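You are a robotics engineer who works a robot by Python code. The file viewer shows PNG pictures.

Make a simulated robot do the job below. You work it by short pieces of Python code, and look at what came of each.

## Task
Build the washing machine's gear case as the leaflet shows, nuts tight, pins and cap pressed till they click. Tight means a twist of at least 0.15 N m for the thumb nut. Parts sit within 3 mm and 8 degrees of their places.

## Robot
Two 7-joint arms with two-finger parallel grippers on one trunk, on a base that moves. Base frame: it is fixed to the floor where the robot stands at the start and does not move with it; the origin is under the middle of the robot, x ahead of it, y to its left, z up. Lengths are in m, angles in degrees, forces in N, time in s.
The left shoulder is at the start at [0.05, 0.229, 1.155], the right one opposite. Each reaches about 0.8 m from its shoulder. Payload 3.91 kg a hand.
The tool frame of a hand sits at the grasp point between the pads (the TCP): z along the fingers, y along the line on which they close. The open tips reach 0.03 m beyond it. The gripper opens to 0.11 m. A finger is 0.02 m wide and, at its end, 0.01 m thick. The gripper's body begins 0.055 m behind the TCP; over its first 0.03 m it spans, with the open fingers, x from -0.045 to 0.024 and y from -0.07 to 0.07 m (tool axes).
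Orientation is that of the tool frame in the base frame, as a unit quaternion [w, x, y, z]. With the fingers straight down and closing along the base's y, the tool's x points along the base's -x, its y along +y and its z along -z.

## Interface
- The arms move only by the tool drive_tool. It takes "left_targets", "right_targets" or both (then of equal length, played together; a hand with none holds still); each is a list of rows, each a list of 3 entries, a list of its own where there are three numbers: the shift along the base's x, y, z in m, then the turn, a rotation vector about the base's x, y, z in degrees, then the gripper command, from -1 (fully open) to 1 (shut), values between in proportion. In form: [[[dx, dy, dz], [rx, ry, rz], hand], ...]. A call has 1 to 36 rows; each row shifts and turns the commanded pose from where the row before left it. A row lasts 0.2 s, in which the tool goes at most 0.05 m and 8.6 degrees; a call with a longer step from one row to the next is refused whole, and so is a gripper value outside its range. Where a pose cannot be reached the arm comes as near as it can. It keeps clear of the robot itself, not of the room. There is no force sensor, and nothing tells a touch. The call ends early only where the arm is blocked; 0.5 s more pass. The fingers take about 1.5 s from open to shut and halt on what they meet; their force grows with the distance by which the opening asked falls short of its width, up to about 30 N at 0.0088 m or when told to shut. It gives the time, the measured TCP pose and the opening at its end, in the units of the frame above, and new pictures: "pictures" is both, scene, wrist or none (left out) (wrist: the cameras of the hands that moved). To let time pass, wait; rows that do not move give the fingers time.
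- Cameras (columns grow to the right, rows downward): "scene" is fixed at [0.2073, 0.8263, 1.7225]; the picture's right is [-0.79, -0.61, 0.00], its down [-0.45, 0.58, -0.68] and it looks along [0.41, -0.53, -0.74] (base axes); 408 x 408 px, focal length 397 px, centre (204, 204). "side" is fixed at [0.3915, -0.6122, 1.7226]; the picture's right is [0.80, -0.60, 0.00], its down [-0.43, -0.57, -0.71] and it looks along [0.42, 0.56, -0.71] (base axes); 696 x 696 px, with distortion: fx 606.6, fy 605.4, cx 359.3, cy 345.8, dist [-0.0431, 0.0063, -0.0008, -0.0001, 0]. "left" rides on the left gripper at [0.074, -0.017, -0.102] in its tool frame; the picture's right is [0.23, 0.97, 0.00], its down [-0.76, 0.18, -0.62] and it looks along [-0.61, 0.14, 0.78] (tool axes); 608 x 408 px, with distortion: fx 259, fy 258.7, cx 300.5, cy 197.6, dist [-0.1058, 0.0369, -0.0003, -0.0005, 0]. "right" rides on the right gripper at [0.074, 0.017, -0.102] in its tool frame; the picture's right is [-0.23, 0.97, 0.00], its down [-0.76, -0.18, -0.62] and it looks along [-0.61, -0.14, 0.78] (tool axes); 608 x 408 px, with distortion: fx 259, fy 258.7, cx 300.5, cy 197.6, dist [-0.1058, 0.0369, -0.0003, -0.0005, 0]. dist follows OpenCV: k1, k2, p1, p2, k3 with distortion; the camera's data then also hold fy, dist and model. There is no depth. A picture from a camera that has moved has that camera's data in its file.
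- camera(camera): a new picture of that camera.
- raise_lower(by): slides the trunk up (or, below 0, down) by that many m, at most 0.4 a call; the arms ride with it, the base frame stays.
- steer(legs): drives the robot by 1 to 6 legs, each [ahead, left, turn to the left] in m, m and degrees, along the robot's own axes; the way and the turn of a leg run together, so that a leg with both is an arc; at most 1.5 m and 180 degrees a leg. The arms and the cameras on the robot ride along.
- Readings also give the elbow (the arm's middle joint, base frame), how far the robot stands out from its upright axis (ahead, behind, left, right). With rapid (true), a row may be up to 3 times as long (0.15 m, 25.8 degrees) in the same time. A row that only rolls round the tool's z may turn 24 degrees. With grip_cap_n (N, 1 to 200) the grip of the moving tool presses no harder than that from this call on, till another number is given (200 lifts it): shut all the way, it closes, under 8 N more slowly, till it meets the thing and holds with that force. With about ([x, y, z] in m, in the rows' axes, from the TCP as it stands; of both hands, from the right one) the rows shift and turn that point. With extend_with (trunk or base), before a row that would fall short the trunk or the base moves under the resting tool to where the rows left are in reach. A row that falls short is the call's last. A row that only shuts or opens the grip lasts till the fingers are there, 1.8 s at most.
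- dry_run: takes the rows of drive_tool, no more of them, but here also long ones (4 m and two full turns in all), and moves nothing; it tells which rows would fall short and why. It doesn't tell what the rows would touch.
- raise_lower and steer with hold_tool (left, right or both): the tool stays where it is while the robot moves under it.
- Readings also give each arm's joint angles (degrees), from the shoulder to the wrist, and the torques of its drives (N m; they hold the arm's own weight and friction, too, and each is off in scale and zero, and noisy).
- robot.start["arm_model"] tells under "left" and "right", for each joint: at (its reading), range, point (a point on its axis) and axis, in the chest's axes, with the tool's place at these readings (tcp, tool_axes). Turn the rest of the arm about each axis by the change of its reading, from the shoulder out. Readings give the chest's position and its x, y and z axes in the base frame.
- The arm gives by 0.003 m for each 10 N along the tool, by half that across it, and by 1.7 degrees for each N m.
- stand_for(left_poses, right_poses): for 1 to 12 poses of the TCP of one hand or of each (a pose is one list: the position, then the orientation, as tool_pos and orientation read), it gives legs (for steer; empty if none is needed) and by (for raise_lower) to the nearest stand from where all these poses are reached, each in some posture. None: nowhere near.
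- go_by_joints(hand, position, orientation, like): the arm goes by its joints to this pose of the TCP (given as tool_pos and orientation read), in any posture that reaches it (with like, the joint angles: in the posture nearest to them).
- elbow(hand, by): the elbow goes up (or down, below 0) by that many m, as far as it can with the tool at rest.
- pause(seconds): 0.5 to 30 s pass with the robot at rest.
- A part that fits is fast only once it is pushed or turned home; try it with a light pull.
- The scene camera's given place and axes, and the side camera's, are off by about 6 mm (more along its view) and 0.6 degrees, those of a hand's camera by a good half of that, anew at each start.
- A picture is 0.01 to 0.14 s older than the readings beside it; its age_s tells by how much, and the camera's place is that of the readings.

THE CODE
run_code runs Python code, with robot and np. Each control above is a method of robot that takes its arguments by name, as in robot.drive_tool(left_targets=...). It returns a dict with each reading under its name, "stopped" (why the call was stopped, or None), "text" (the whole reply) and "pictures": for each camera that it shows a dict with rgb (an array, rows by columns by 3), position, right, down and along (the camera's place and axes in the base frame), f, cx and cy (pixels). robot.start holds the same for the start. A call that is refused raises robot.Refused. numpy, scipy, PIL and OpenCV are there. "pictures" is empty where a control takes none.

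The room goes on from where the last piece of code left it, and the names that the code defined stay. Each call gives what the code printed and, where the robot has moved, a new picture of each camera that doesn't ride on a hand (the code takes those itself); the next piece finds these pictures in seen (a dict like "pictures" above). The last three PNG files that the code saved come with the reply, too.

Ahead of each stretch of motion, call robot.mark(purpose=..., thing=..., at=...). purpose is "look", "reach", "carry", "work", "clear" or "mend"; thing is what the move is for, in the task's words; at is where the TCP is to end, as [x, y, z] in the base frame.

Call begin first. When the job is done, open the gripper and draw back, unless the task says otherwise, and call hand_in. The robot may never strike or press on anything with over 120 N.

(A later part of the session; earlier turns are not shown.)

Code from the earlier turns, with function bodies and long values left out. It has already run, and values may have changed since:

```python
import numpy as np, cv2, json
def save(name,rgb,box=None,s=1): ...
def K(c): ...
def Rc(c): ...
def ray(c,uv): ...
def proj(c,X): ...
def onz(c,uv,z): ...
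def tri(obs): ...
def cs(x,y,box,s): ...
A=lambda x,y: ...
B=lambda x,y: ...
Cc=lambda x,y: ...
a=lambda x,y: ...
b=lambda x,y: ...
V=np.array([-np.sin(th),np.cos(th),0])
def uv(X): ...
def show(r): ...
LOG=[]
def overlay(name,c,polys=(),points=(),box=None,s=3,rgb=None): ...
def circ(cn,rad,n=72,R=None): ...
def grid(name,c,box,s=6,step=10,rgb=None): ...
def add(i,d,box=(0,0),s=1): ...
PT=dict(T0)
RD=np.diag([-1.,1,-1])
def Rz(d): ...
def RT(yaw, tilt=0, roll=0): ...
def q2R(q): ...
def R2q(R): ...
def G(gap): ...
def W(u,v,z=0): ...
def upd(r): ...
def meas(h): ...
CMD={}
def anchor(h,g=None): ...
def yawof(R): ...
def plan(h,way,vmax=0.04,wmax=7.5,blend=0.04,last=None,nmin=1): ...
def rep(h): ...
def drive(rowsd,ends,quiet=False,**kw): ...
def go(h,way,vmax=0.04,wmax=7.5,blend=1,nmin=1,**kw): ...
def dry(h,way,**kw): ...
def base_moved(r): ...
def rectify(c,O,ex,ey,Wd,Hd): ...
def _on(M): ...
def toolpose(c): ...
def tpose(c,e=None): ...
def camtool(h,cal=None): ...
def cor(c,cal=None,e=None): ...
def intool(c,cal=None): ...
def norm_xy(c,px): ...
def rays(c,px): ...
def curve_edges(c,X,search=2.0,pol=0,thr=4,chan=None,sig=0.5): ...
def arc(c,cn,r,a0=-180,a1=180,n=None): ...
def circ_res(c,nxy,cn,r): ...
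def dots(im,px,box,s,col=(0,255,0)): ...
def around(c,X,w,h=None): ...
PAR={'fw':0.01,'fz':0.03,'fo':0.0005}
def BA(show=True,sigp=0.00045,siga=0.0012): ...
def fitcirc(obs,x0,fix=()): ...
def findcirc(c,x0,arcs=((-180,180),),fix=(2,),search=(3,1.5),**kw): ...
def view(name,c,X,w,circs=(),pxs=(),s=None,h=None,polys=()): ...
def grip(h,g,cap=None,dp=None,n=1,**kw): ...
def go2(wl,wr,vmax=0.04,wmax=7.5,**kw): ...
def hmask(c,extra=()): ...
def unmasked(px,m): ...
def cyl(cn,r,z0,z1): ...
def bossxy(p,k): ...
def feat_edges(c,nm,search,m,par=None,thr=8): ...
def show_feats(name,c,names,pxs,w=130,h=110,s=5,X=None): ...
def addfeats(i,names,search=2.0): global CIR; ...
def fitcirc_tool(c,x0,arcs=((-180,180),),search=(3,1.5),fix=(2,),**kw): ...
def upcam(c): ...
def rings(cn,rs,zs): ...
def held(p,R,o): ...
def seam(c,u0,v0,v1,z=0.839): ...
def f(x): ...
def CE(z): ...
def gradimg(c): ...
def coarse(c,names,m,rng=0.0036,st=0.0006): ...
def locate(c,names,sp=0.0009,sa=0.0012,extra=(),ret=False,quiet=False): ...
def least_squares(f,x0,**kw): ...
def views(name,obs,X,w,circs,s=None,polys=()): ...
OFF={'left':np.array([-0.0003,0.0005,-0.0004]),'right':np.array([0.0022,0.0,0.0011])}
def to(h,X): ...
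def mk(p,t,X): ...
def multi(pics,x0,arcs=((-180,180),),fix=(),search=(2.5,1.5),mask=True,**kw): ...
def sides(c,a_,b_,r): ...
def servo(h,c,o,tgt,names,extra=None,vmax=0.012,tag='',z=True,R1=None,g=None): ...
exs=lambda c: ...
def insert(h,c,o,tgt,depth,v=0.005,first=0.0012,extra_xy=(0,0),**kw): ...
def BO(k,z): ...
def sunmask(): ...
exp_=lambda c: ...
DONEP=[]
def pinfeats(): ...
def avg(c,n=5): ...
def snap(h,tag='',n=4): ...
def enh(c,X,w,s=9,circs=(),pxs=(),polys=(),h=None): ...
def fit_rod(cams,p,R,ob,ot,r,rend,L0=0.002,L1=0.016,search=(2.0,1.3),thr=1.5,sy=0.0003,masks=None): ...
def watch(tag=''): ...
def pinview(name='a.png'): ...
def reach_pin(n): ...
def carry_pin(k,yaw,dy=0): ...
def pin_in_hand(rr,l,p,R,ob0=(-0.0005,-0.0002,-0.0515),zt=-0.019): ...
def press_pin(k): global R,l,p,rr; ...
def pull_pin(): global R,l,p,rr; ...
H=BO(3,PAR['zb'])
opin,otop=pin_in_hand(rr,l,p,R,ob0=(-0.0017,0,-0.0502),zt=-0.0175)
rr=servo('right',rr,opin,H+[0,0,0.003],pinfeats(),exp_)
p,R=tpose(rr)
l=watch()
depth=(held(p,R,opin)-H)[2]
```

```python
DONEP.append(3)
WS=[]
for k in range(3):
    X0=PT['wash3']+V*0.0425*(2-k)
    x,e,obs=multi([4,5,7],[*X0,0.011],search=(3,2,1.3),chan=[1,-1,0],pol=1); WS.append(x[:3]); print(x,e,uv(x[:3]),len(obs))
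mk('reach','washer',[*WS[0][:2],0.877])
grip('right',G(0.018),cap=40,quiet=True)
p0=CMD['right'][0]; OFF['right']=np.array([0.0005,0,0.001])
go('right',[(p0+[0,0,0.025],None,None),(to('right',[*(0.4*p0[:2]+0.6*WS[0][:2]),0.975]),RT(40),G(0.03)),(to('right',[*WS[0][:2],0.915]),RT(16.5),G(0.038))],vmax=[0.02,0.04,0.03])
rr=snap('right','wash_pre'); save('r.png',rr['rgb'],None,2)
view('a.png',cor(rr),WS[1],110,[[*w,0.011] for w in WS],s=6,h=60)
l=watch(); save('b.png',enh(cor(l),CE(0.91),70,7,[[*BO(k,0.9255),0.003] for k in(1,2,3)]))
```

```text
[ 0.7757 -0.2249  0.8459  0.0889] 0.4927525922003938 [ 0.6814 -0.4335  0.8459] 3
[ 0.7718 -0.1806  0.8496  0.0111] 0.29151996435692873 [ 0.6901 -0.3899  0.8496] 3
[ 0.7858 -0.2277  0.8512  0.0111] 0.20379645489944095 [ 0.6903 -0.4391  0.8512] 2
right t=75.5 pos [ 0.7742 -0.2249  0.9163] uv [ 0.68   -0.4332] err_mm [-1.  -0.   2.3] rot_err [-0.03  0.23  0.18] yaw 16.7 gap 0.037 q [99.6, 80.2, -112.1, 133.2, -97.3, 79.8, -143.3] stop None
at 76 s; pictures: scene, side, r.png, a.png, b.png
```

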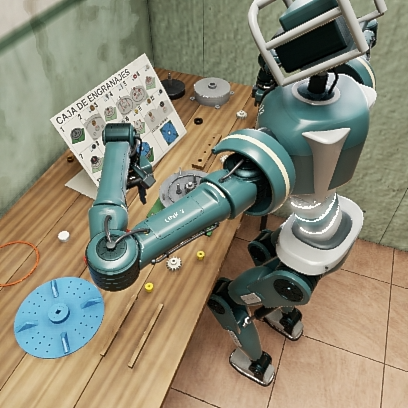

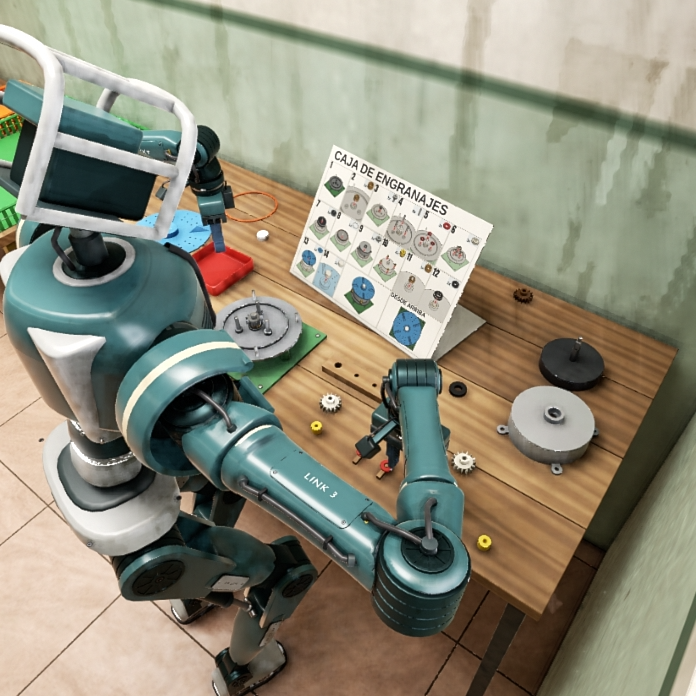

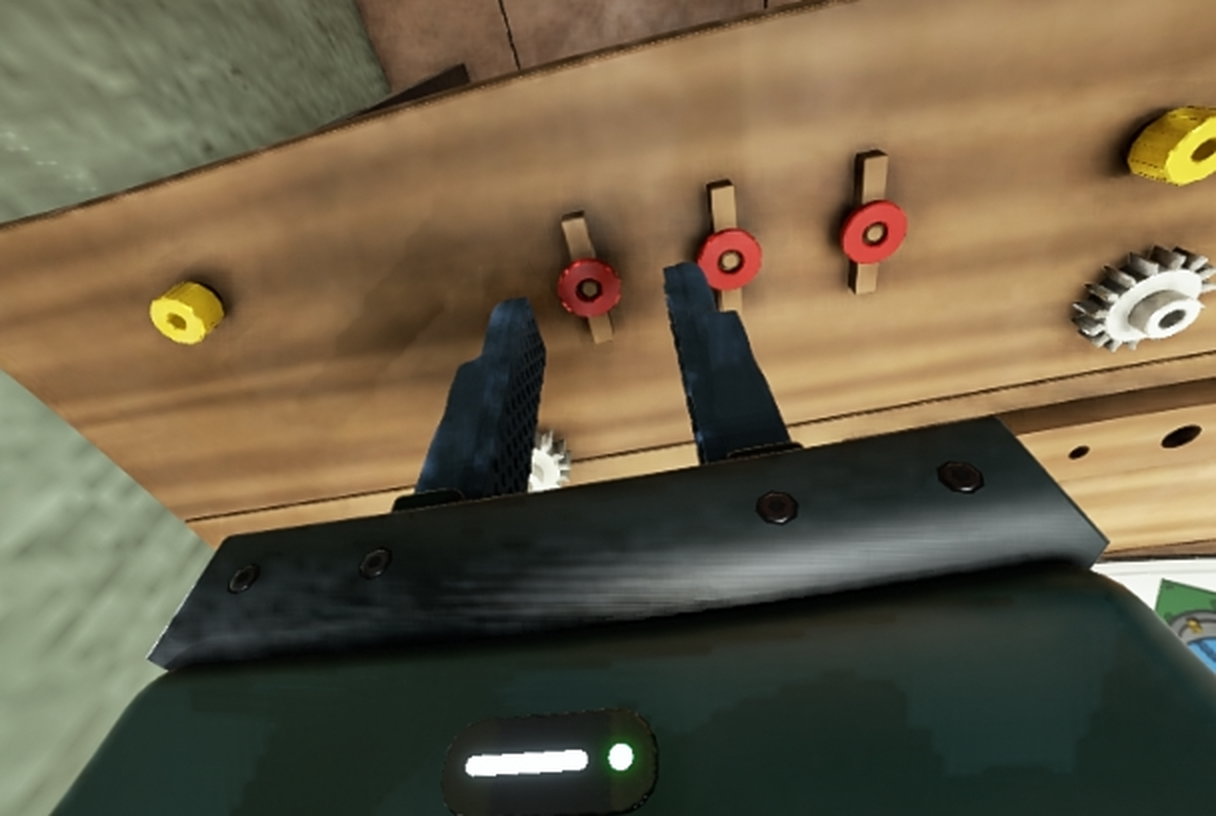

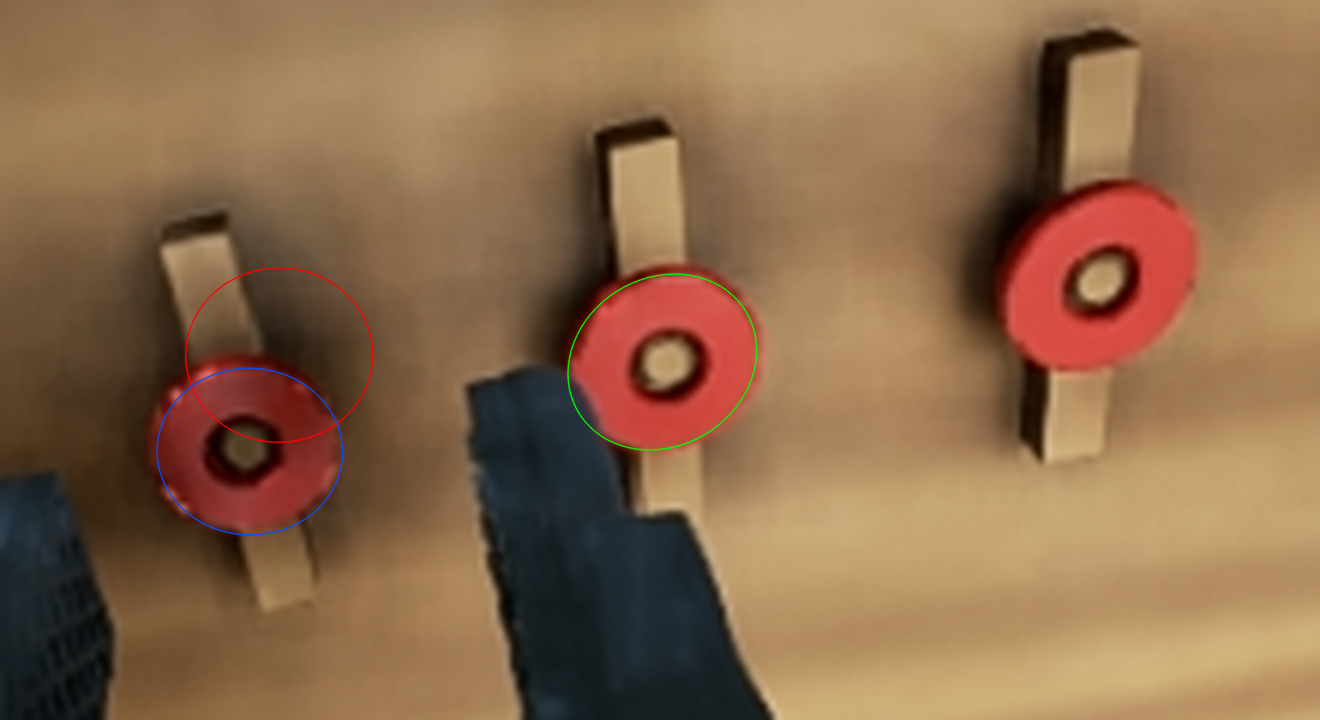

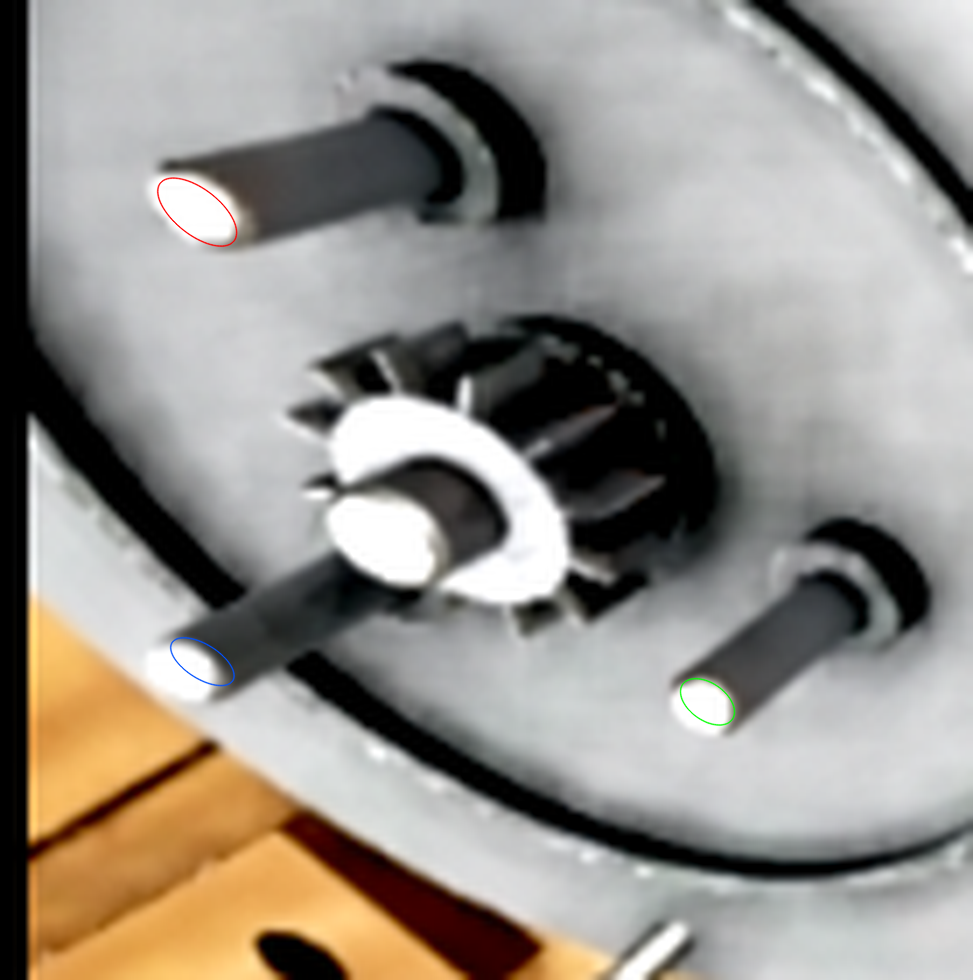

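```python
sd=snap('side','pins',12); sc=cor(sd)
save('a.png',enh(sc,CE(0.915),30,16,[[*BO(k,0.926),0.003] for k in(1,2,3)]+[[*CE(0.9255),0.005]]+[[*BO(k,0.899),0.008] for k in(1,2,3)]))
l=snap('left','pins',8); locate(l,pinfeats(),extra=sunmask()+[cyl(BO(k,0),0.005,0.899,0.928) for k in DONEP],quiet=True); LW=l['i']
for k in(1,2,3):
    x,e,px=findcirc(cor(l),[*BO(k,0.926),0.0034],search=(3,2,1.3),pol=1); print(k,(x[:3]-BO(k,0.926))*1000,x[3],e)
save('b.png',np.hstack([enh(cor(l),BO(k,0.912),30,7,[[*BO(k,0.899),0.0044]],[],sides(cor(l),BO(k,0.899),BO(k,0.926),0.004)) for k in(1,2,3)]))
```

```text
locate 65 e [0.1 0.5 0. ] [-0.04  0.05  0.04] pose-cmd [-0.8   0.84  0.34] 
1 [-0.5699  0.6597  0.    ] 0.0030062089125009513 0.5974738240563905
2 [ 0.1404 -0.4477  0.    ] 0.0029747754892956568 0.5955408504842602
3 [ 0.9318 -3.394   0.    ] 0.002910026334702883 0.5998368295026075
at 76 s; pictures: a.png, b.png
```

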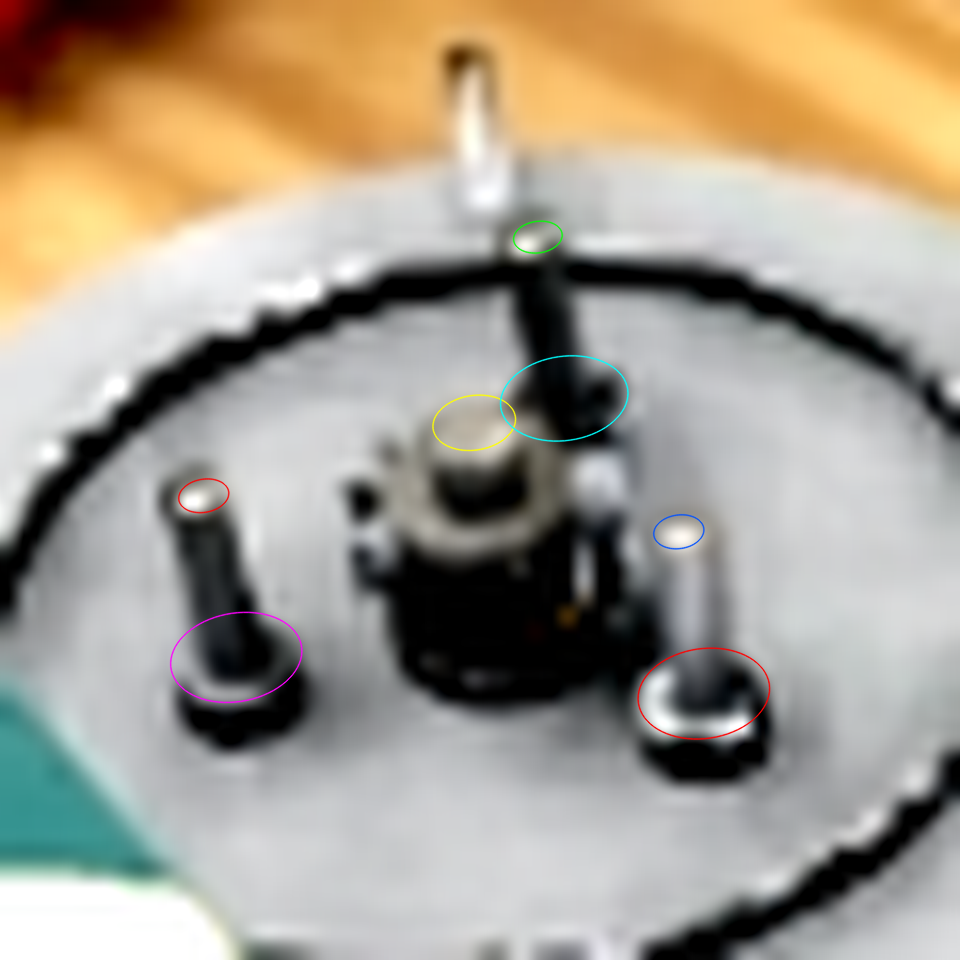

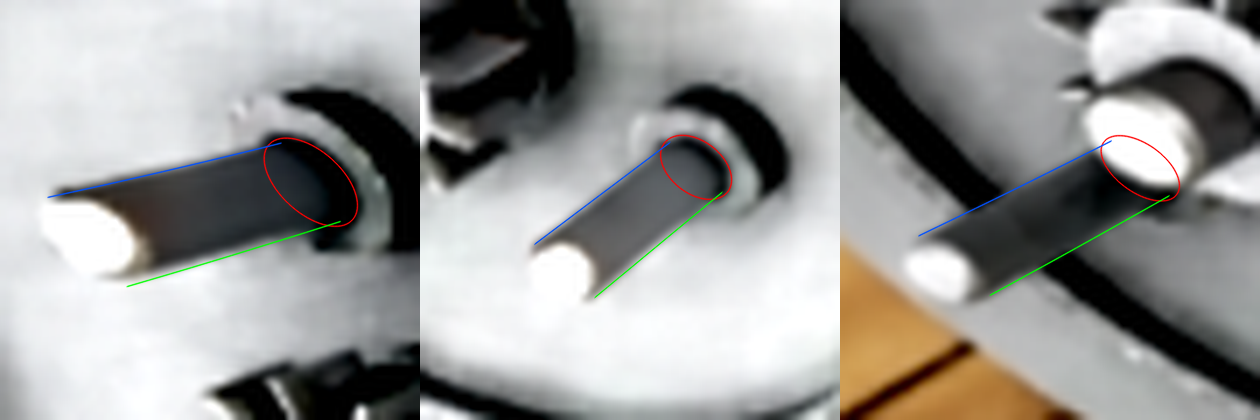

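```python
WS=[]
for k in range(3):
    X0=np.array([0.7858,-0.2277,0.8512])+V*0.049*(2-k)
    x,e,obs=multi([4,5,7,rr['i']],[*X0,0.011],search=(2.5,1.5,1.3),chan=[1,-1,0],pol=1); WS.append(x[:3]); print(x,e,uv(x[:3]),len(obs))
c=cor(rr); ims=[]
for k in range(3):
    x,e,px=findcirc(c,[*WS[k][:2],0.851,0.0114],arcs=[(80,280)],search=(2.5,1.3),chan=[1,-1,0],pol=1)
    h,e2,px2=findcirc(c,[*x[:3],0.0046],search=(1.5,1.2),chan=[1,0,0],pol=-1); print(x,e,h,e2)
    ims.append(view(None,c,x[:3],26,[x,h,[*x[:2],0.848,x[3]]],[px,px2],s=9))
save('a.png',np.hstack(ims))
```

```text
[ 0.7572 -0.1321  0.8499  0.0112] 0.255925471299115 [ 0.6897 -0.3393  0.8499] 4
[ 0.7716 -0.1804  0.8496  0.0113] 0.3765767068097339 [ 0.6899 -0.3897  0.8496] 4
[ 0.7857 -0.2285  0.8496  0.0113] 0.26431777156513375 [ 0.69   -0.4398  0.8496] 3
[ 0.7569 -0.1325  0.851   0.011 ] 0.0801972995249086 [ 0.757  -0.1323  0.851   0.0045] 0.2415747570836431
[ 0.7714 -0.1799  0.851   0.0105] 0.22412968573800762 [ 0.7713 -0.1803  0.851   0.0047] 0.09670762103289715
[ 0.7852 -0.2285  0.851   0.0112] 0.2186801859798572 [ 0.7855 -0.2286  0.851   0.0047] 0.23513309327615178
at 76 s; pictures: a.png
```

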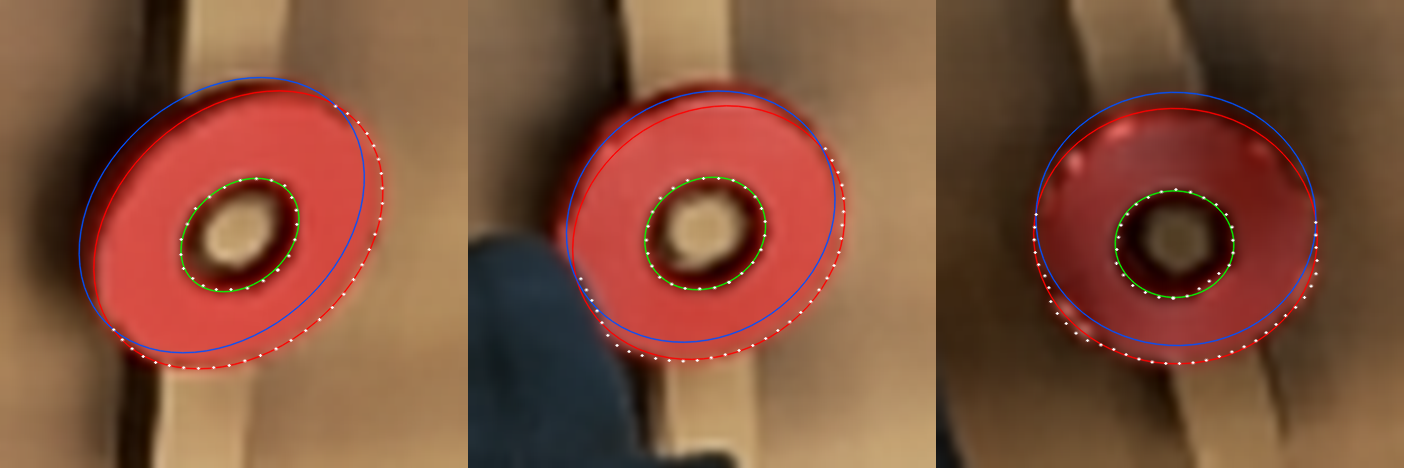

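```python
WS=[np.array([0.757,-0.1323,0.8505]),np.array([0.7714,-0.1803,0.8505]),np.array([0.7856,-0.2286,0.8505])]
OFF['right']=tpose(rr)[0]-rr['cp']; print(OFF['right'])
def at_washer(n,way0=()):
    Wn=WS[n]; X=[*Wn[:2],0.8748]; mk('reach','washer',X)
    go('right',list(way0)+[(to('right',[*Wn[:2],0.892]),RT(16.5),G(0.036)),(to('right',X),None,None)],vmax=[0.02,0.04,0.04][:len(way0)]+[0.025,0.009])
    rr=snap('right','wash_at'); c=cor(rr); p,R=tpose(rr)
    x,e,px=findcirc(c,[*Wn,0.0111],arcs=[(80,280)],search=(5,2.5,1.3),chan=[1,-1,0],pol=1)
    h,e2,px2=findcirc(c,[*x[:3],0.0046],search=(1.5,1.2),chan=[1,0,0],pol=-1); o=RD@R.T@(h[:3]-p); print(x,e,h,e2,'in tool',o*1000)
    view('a.png',c,Wn,50,[x,h],[px,px2]); return rr,o
rr,o=at_washer(2)
```

```text
[-0.0009 -0.0003  0.0017]
right t=76.8 pos [ 0.7874 -0.2267  0.8752] uv [ 0.6921 -0.4386] err_mm [0.9 1.6 2.1] rot_err [-0.03  0.23  0.18] yaw 16.7 gap 0.037 q [93.9, 76.5, -114.5, 128.1, -102.2, 73.4, -143.5] stop None
[ 0.7855 -0.2275  0.8505  0.011 ] 0.1816192437987597 [ 0.7852 -0.2274  0.8505  0.0044] 0.3672814134463886 in tool [ -2.817   -0.0475 -24.7192]
at 77 s; pictures: scene, side, a.png
```

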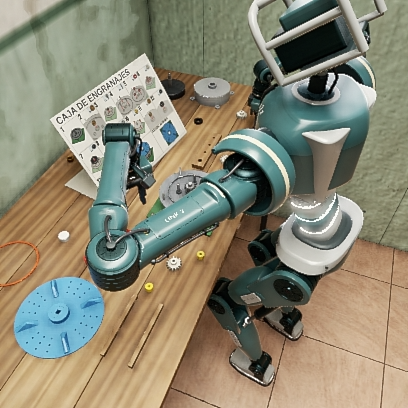

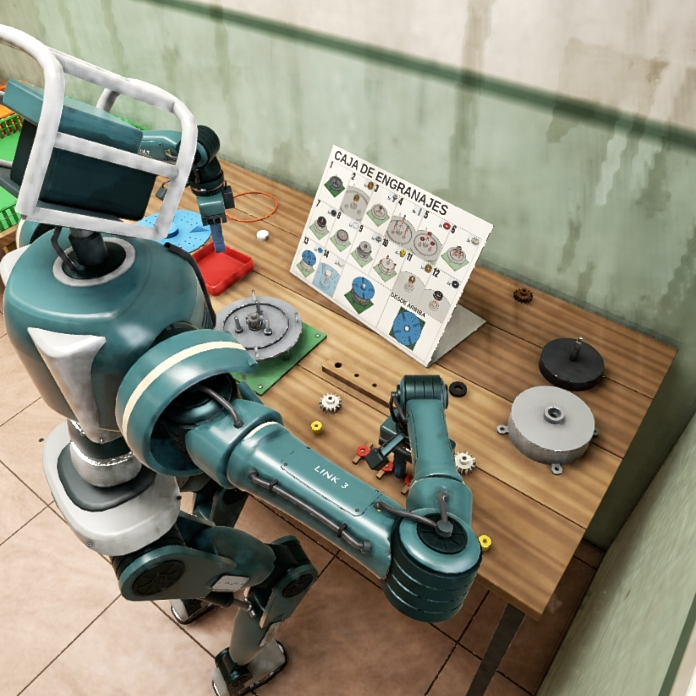

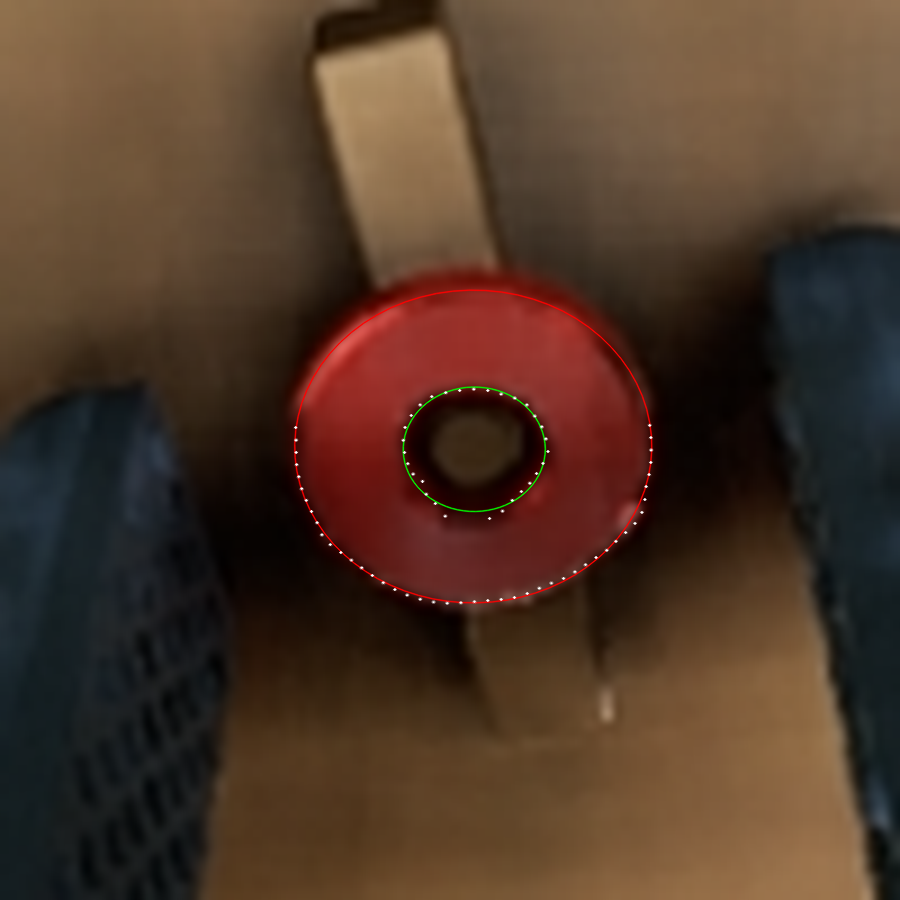

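```python
def take(h,o,cap,dz=0,tol=0.0007):
    d=CMD[h][1]@RD@np.array([o[0],o[1],0])+[0,0,dz]
    return grip(h,1,cap=cap,dp=d if np.linalg.norm(d)>tol else None)
take('right',o,14)
r1=snap('right','wash_grip')
mk('carry','washer',W(0.85,-0.2,0.99)); p0=CMD['right'][0]
go('right',[(p0+[0,0,0.015],None,None),(p0+[0.01,0.02,0.08],None,None),(W(0.85,-0.2,0.99),RT(44),None)],vmax=[0.01,0.035,0.04])
rr=snap('right','pins_side',6); PM=sunmask()+[cyl(BO(k,0),0.0055,0.899,0.929) for k in DONEP]
locate(rr,pinfeats(),extra=PM)
def pintops(pics):
    out={}
    for k in(1,2,3):
        obs=[]
        for i in pics:
            x,e,px=findcirc(cor(LOG[i]),[*BO(k,0.926),0.0032],search=(3.5,2,1.3),pol=1); obs.append((cor(LOG[i]),proj(cor(LOG[i]),x[:3])))
        X,e=tri(obs); out[k]=X; print(k,((X-BO(k,0.926))*1000).round(2),e)
    return out
TP=pintops([rr['i'],LW])
save('b.png',np.hstack([enh(cor(rr),BO(k,0.912),30,7,[[*BO(k,0.899),0.0044],[*TP[k],0.003]],[],sides(cor(rr),BO(k,0.899),BO(k,0.926),0.004)) for k in(1,2,3)]))
save('a.png',np.hstack([view(None,upcam(c),[0,0,-0.026],32,s=9) for c in(r1,rr)]))
```

```text
right t=78.3 pos [ 0.7854 -0.2274  0.8756] uv [ 0.69   -0.4387] err_mm [1.6 1.8 2.5] rot_err [-0.02  0.11  0.18] yaw 16.7 gap 0.0209 q [93.8, 77.0, -114.5, 128.7, -102.5, 73.4, -143.4] stop None
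right t=81.3 pos [0.8723 0.0485 0.9923] uv [ 0.8509 -0.1983] err_mm [0.3 1.9 2.3] rot_err [-0.08 -0.4  -0.06] yaw 43.9 gap 0.0209 q [102.1, 21.1, -99.3, 103.0, -80.3, 82.7, -143.6] stop None
locate 68 e [0.2 0.3 0.5] [ 0.01  0.07 -0.03] pose-cmd [0.94 2.74 1.92] rim:87/-0.04 lip_i:29/0.11 lip_o:52/-0.10 boss1:5/0.19 boss2:9/-0.03 boss3:10/0.12
Traceback (most recent call last):
  File "code64", line 16, in pintops
    x,e,px=findcirc(cor(LOG[i]),[*BO(k,0.926),0.0032],search=(3.5,2,1.3),pol=1); obs.append((cor(LOG[i]),proj(cor(LOG[i]),x[:3])))
           ~~~~~~~~^^^^^^^^^^^^^^^^^^^^^^^^^^^^^^^^^^^^^^^^^^^^^^^^^^^^^^^^^^^^
  File "code18", line 13, in findcirc
    x,e=fitcirc([(c,px)],x,fix)
        ~~~~~~~^^^^^^^^^^^^^^^^
  File "code18", line 4, in fitcirc
    x0=np.array(x0,float); fr=[i for i in range(4) if i not in fix]; N=[(c,norm_xy(c,px)) for c,px in obs]
                                                                           ~~~~~~~^^^^^^
  File "code15", line 30, in norm_xy
    k,d=K(c); return cv2.undistortPointsIter(np.array(px,float).reshape(-1,1,2),k,d,None,None,(3,100,1e-10)).reshape(-1,2)
                     ~~~~~~~~~~~~~~~~~~~~~~~^^^^^^^^^^^^^^^^^^^^^^^^^^^^^^^^^^^^^^^^^^^^^^^^^^^^^^^^^^^^^^^^
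cv2.error: OpenCV(4.12.0) /io/opencv/modules/calib3d/src/undistort.dispatch.cpp:347: error: (-215:Assertion failed) CV_IS_MAT(_src) && CV_IS_MAT(_dst) && (_src->rows == 1 || _src->cols == 1) && (_dst->rows == 1 || _dst->cols == 1) && _src->cols + _src->rows - 1 == _dst->rows + _dst->cols - 1 && (CV_MAT_TYPE(_src->type) == CV_32FC2 || CV_MAT_TYPE(_src->type) == CV_64FC2) && (CV_MAT_TYPE(_dst->type) == CV_32FC2 || CV_MAT_TYPE(_dst->type) == CV_64FC2) in function 'cvUndistortPointsInternal'
at 81 s; pictures: scene, side
```

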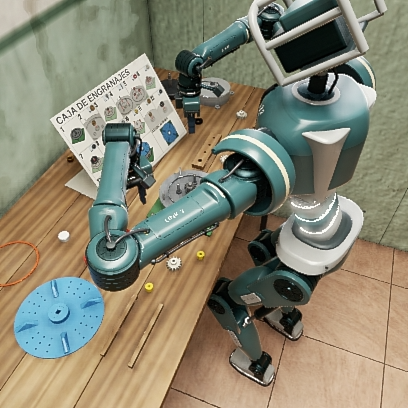

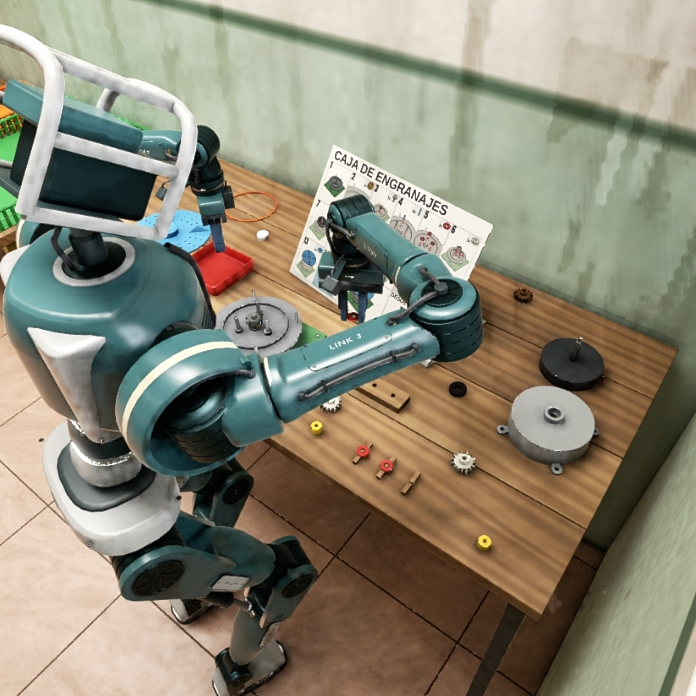

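```python
c=cor(rr)
save('b.png',view(None,c,CE(0.912),75,[[*BO(k,0.926),0.003] for k in(1,2,3)]+[[*BO(k,0.899),0.0044] for k in(1,2,3)],s=8))
save('a.png',np.hstack([view(None,upcam(c),[0,0,-0.026],32,s=9) for c in(r1,rr)]))
```

```text
at 81 s; pictures: b.png, a.png
```

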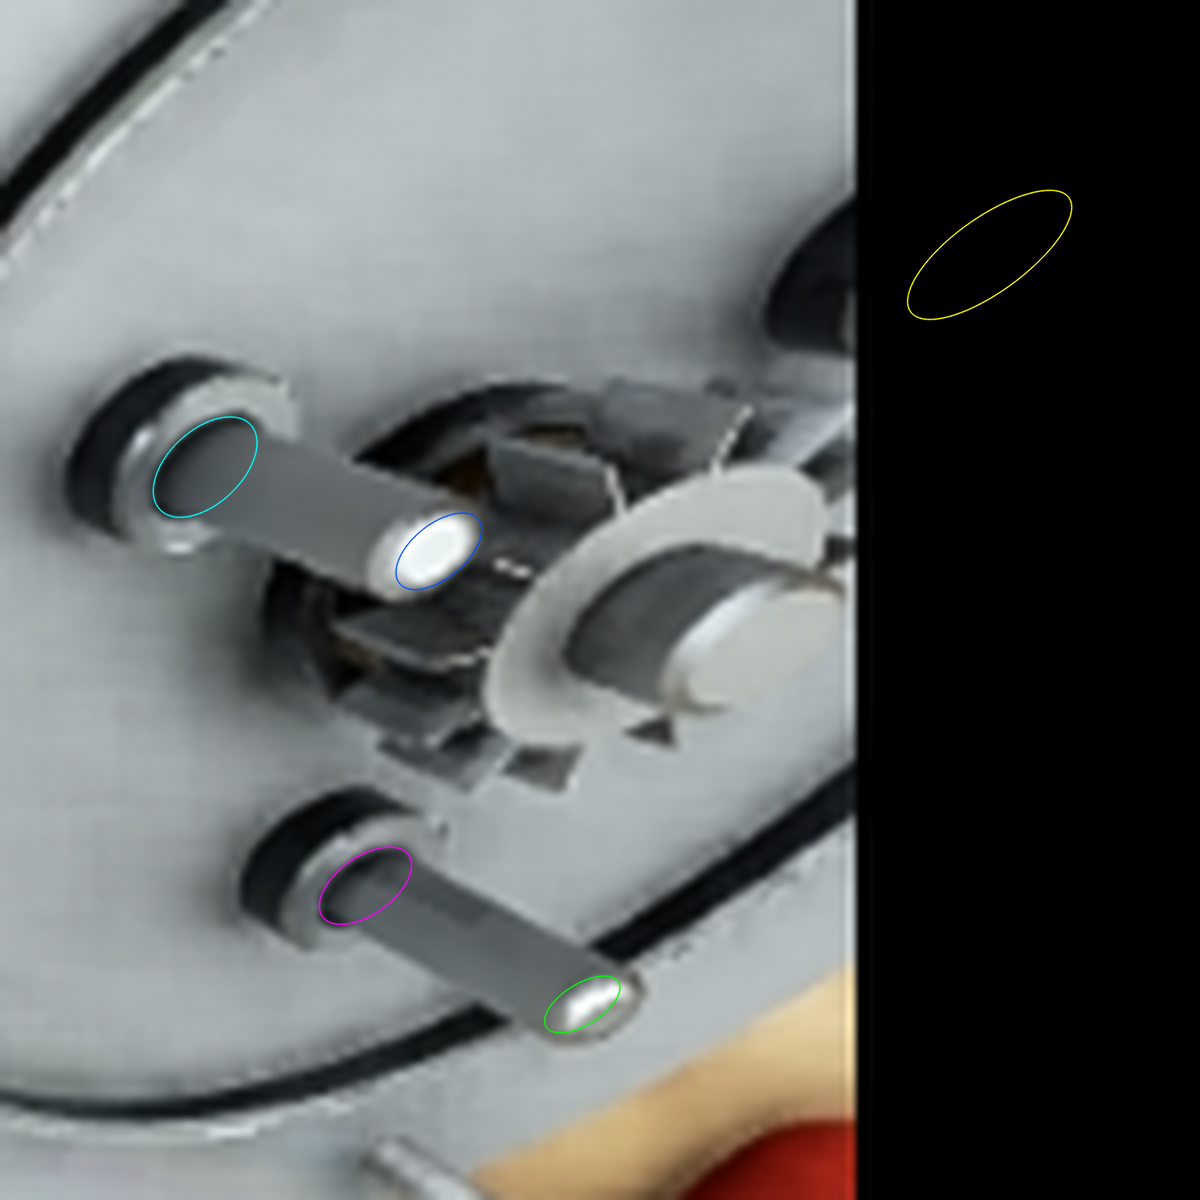

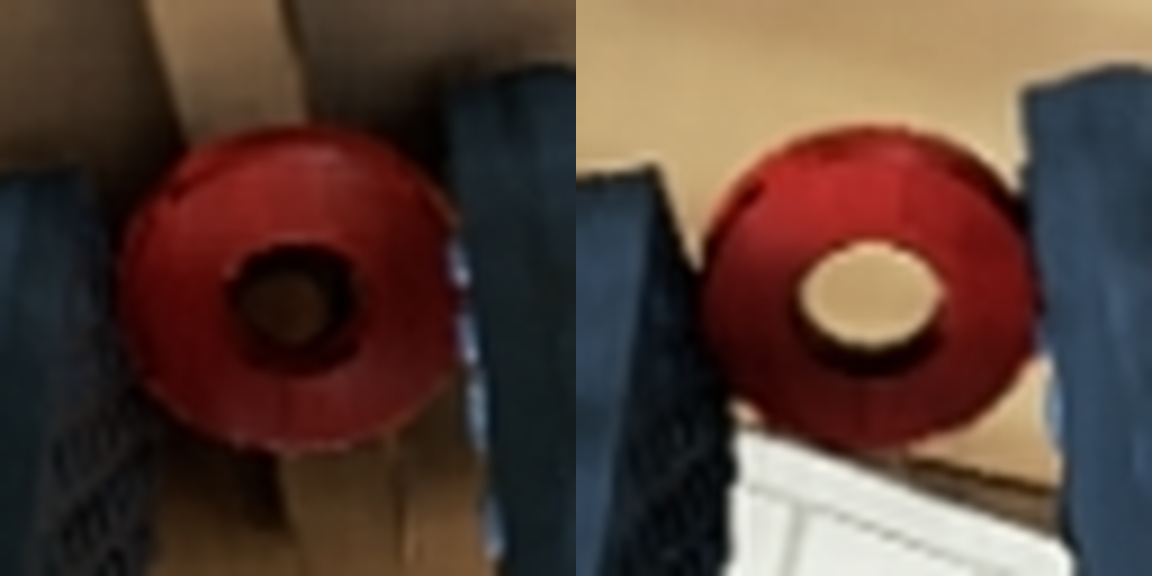

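```python
c=cor(rr); box=around(c,CE(0.912),75); cl=cor(LOG[LW])
for k,px in((3,(434,551)),(2,(594,1007))):
    x,e,_=findcirc(cl,[*BO(k,0.926),0.0034],search=(3,2,1.3),pol=1)
    X,e=tri([(c,(box[0]+px[0]/8,box[1]+px[1]/8)),(cl,proj(cl,x[:3]))]); print(k,((X-BO(k,0.926))*1000).round(2),e)
dry('left',[(BO(3,0.99),RT(-50),G(0.02)),(BO(3,0.945),None,None)]);
```

```text
3 [ 0.52 -1.67  1.28] [array([ 0., -0.]), array([0., 0.])]
2 [-0.25  0.3   0.76] [array([-0.1,  0.1]), array([-0.1, -0.1])]
9 rows: every row is in reach
at 81 s; pictures: scene, side
```

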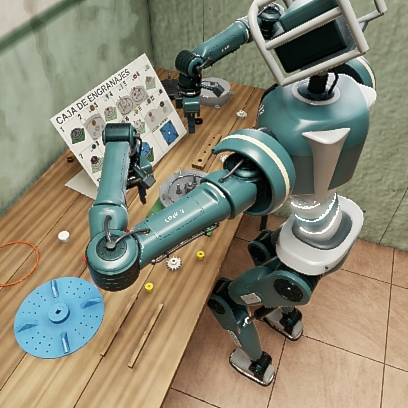

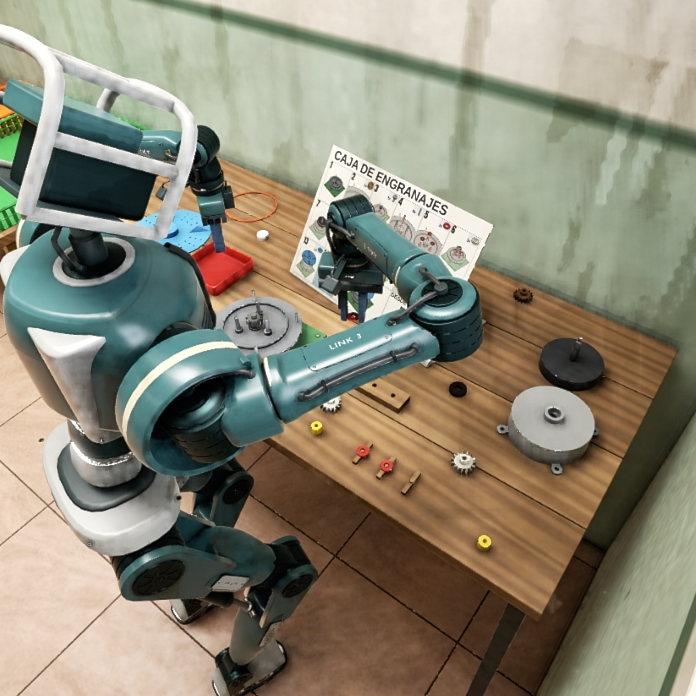

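```python
TP3=BO(3,0.926)+np.array([0.00052,-0.00167,0.0013]); RW=rr['i']
X=[*(BO(3,0)[:2]+[0.0004,-0.0013]),0.9465]
mk('mend','pin',X); OFF['left']=np.array([0.0,0.0005,-0.0005])
go('left',[(to('left',[*X[:2],0.975])+[0,0.02,0.005],RT(-50),G(0.02)),(to('left',[*X[:2],0.965]),None,None),(to('left',X),None,None)],vmax=[0.04,0.02,0.01])
l=snap('left','pin3_check'); p,R=locate(l,pinfeats(),extra=PM); print((p-X)*1000)
save('a.png',enh(cor(l),TP3,45,10,[[*TP3,0.003]]))
```

```text
left t=83.8 pos [0.7586 0.1743 0.9479] uv [ 0.777  -0.0456] err_mm [-0.8 -1.4  0.9] rot_err [ 0.    0.   -0.31] yaw -50.3 gap 0.0198 q [86.7, 35.8, -90.9, 132.5, -93.9, 89.8, -133.5] stop None
locate 69 e [ 0.7  1.4 -0.9] [-0.02 -0.1   0.13] pose-cmd [-0.37 -0.2  -0.48] rim:236/-0.29 lip_i:69/0.13 lip_o:28/0.67 boss1:18/-0.36 boss2:11/-0.28 boss3:15/0.09
[-0.3684 -0.7045  0.0241]
at 84 s; pictures: scene, side, a.png
```

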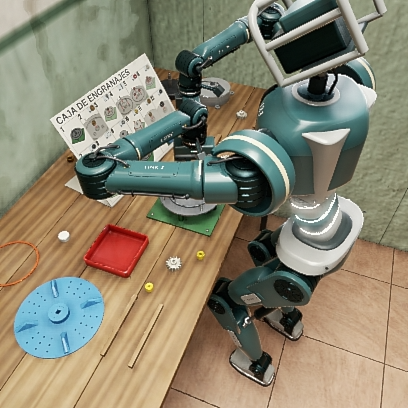

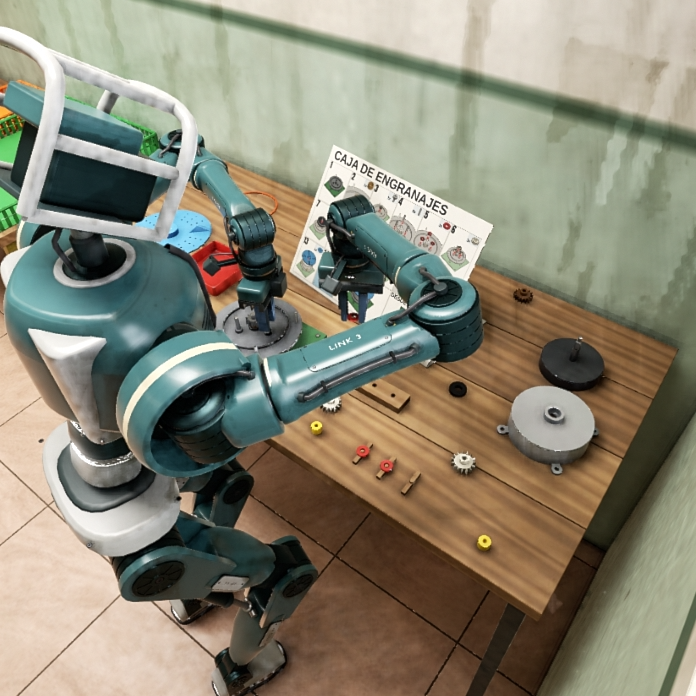

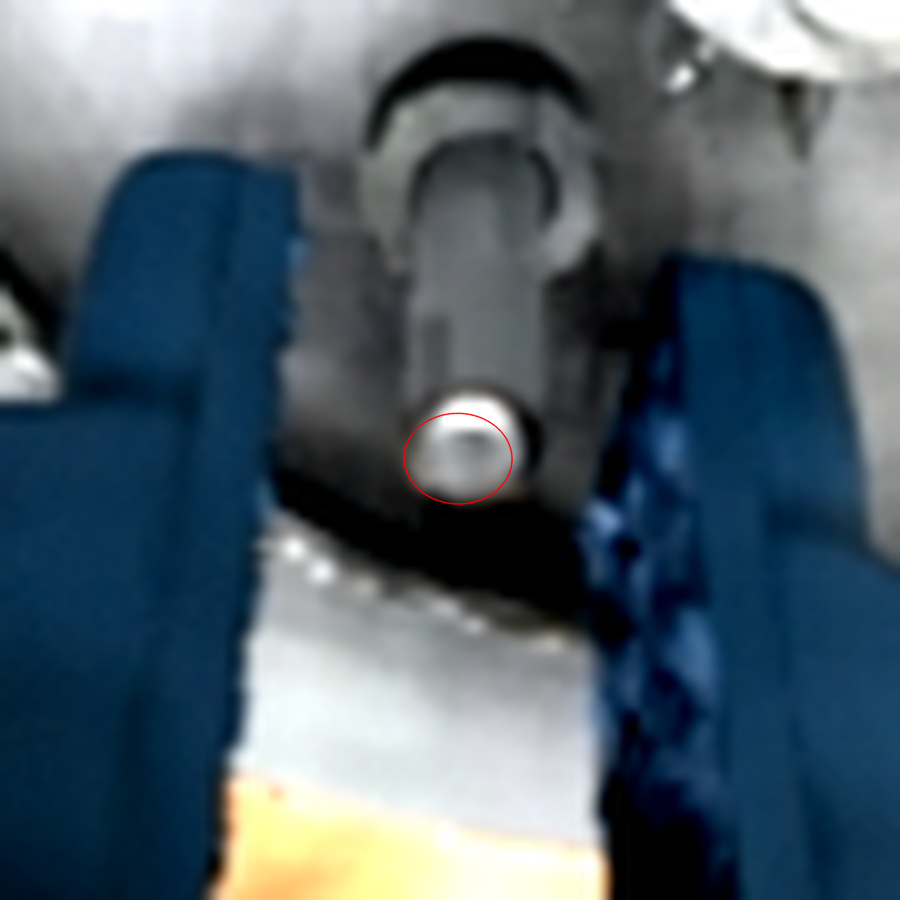

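```python
c=cor(l); box=around(c,TP3,45); px=(box[0]+471/10,box[1]+452/10)
o=onz(upcam(l),px,0.9273-p[2]); print(o*1000)
take('left',[o[0],o[1]-0.0002],3,tol=0.0004)
b0=snap('left','pin3_g'); locate(b0,pinfeats(),extra=PM,quiet=True); r0=snap('right'); 
go('left',[(CMD['left'][0]+[0,0,0.006],None,None)],vmax=0.002)
b1=snap('left','pin3_p'); locate(b1,pinfeats(),extra=PM,quiet=True); r1_=snap('right')
print('hand rose',(tpose(b1)[0]-tpose(b0)[0])*1000)
for q in(r0,r1_): q['T']=LOG[RW]['T'];q['e']=LOG[RW]['e']
save('a.png',np.hstack([enh(cor(c),TP3-[0,0,0.01],32,10,[[*TP3,0.003]]) for c in(b0,b1)]))
save('b.png',np.hstack([enh(cor(c),TP3-[0,0,0.01],32,10,[[*TP3,0.003]]) for c in(r0,r1_)]))
```

```text
[ -0.5859   1.1824 -19.2241]
left t=85.3 pos [0.7599 0.1758 0.9476] uv [ 0.7787 -0.0445] err_mm [ 0.1 -0.9  0.6] rot_err [ 0.1  -0.05 -0.31] yaw -50.3 gap 0.007 q [86.7, 35.9, -90.9, 132.4, -93.9, 89.8, -133.8] stop None
locate 70 e [-0.  -0.   1.2] [0.12 0.1  0.04] pose-cmd [-0.72 -1.17  1.56] 
left t=86.7 pos [0.7588 0.1769 0.952 ] uv [ 0.778  -0.0432] err_mm [-1.   0.2 -1. ] rot_err [ 0.15  0.06 -0.31] yaw -50.3 gap 0.0077 q [87.2, 36.3, -90.2, 132.5, -92.9, 90.2, -134.1] stop None
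locate 72 e [0.6 0.2 1.8] [0.13 0.07 0.03] pose-cmd [-0.43 -0.01  0.3 ] 
hand rose [0.2829 1.1589 4.7378]
at 87 s; pictures: scene, side, a.png, b.png
```

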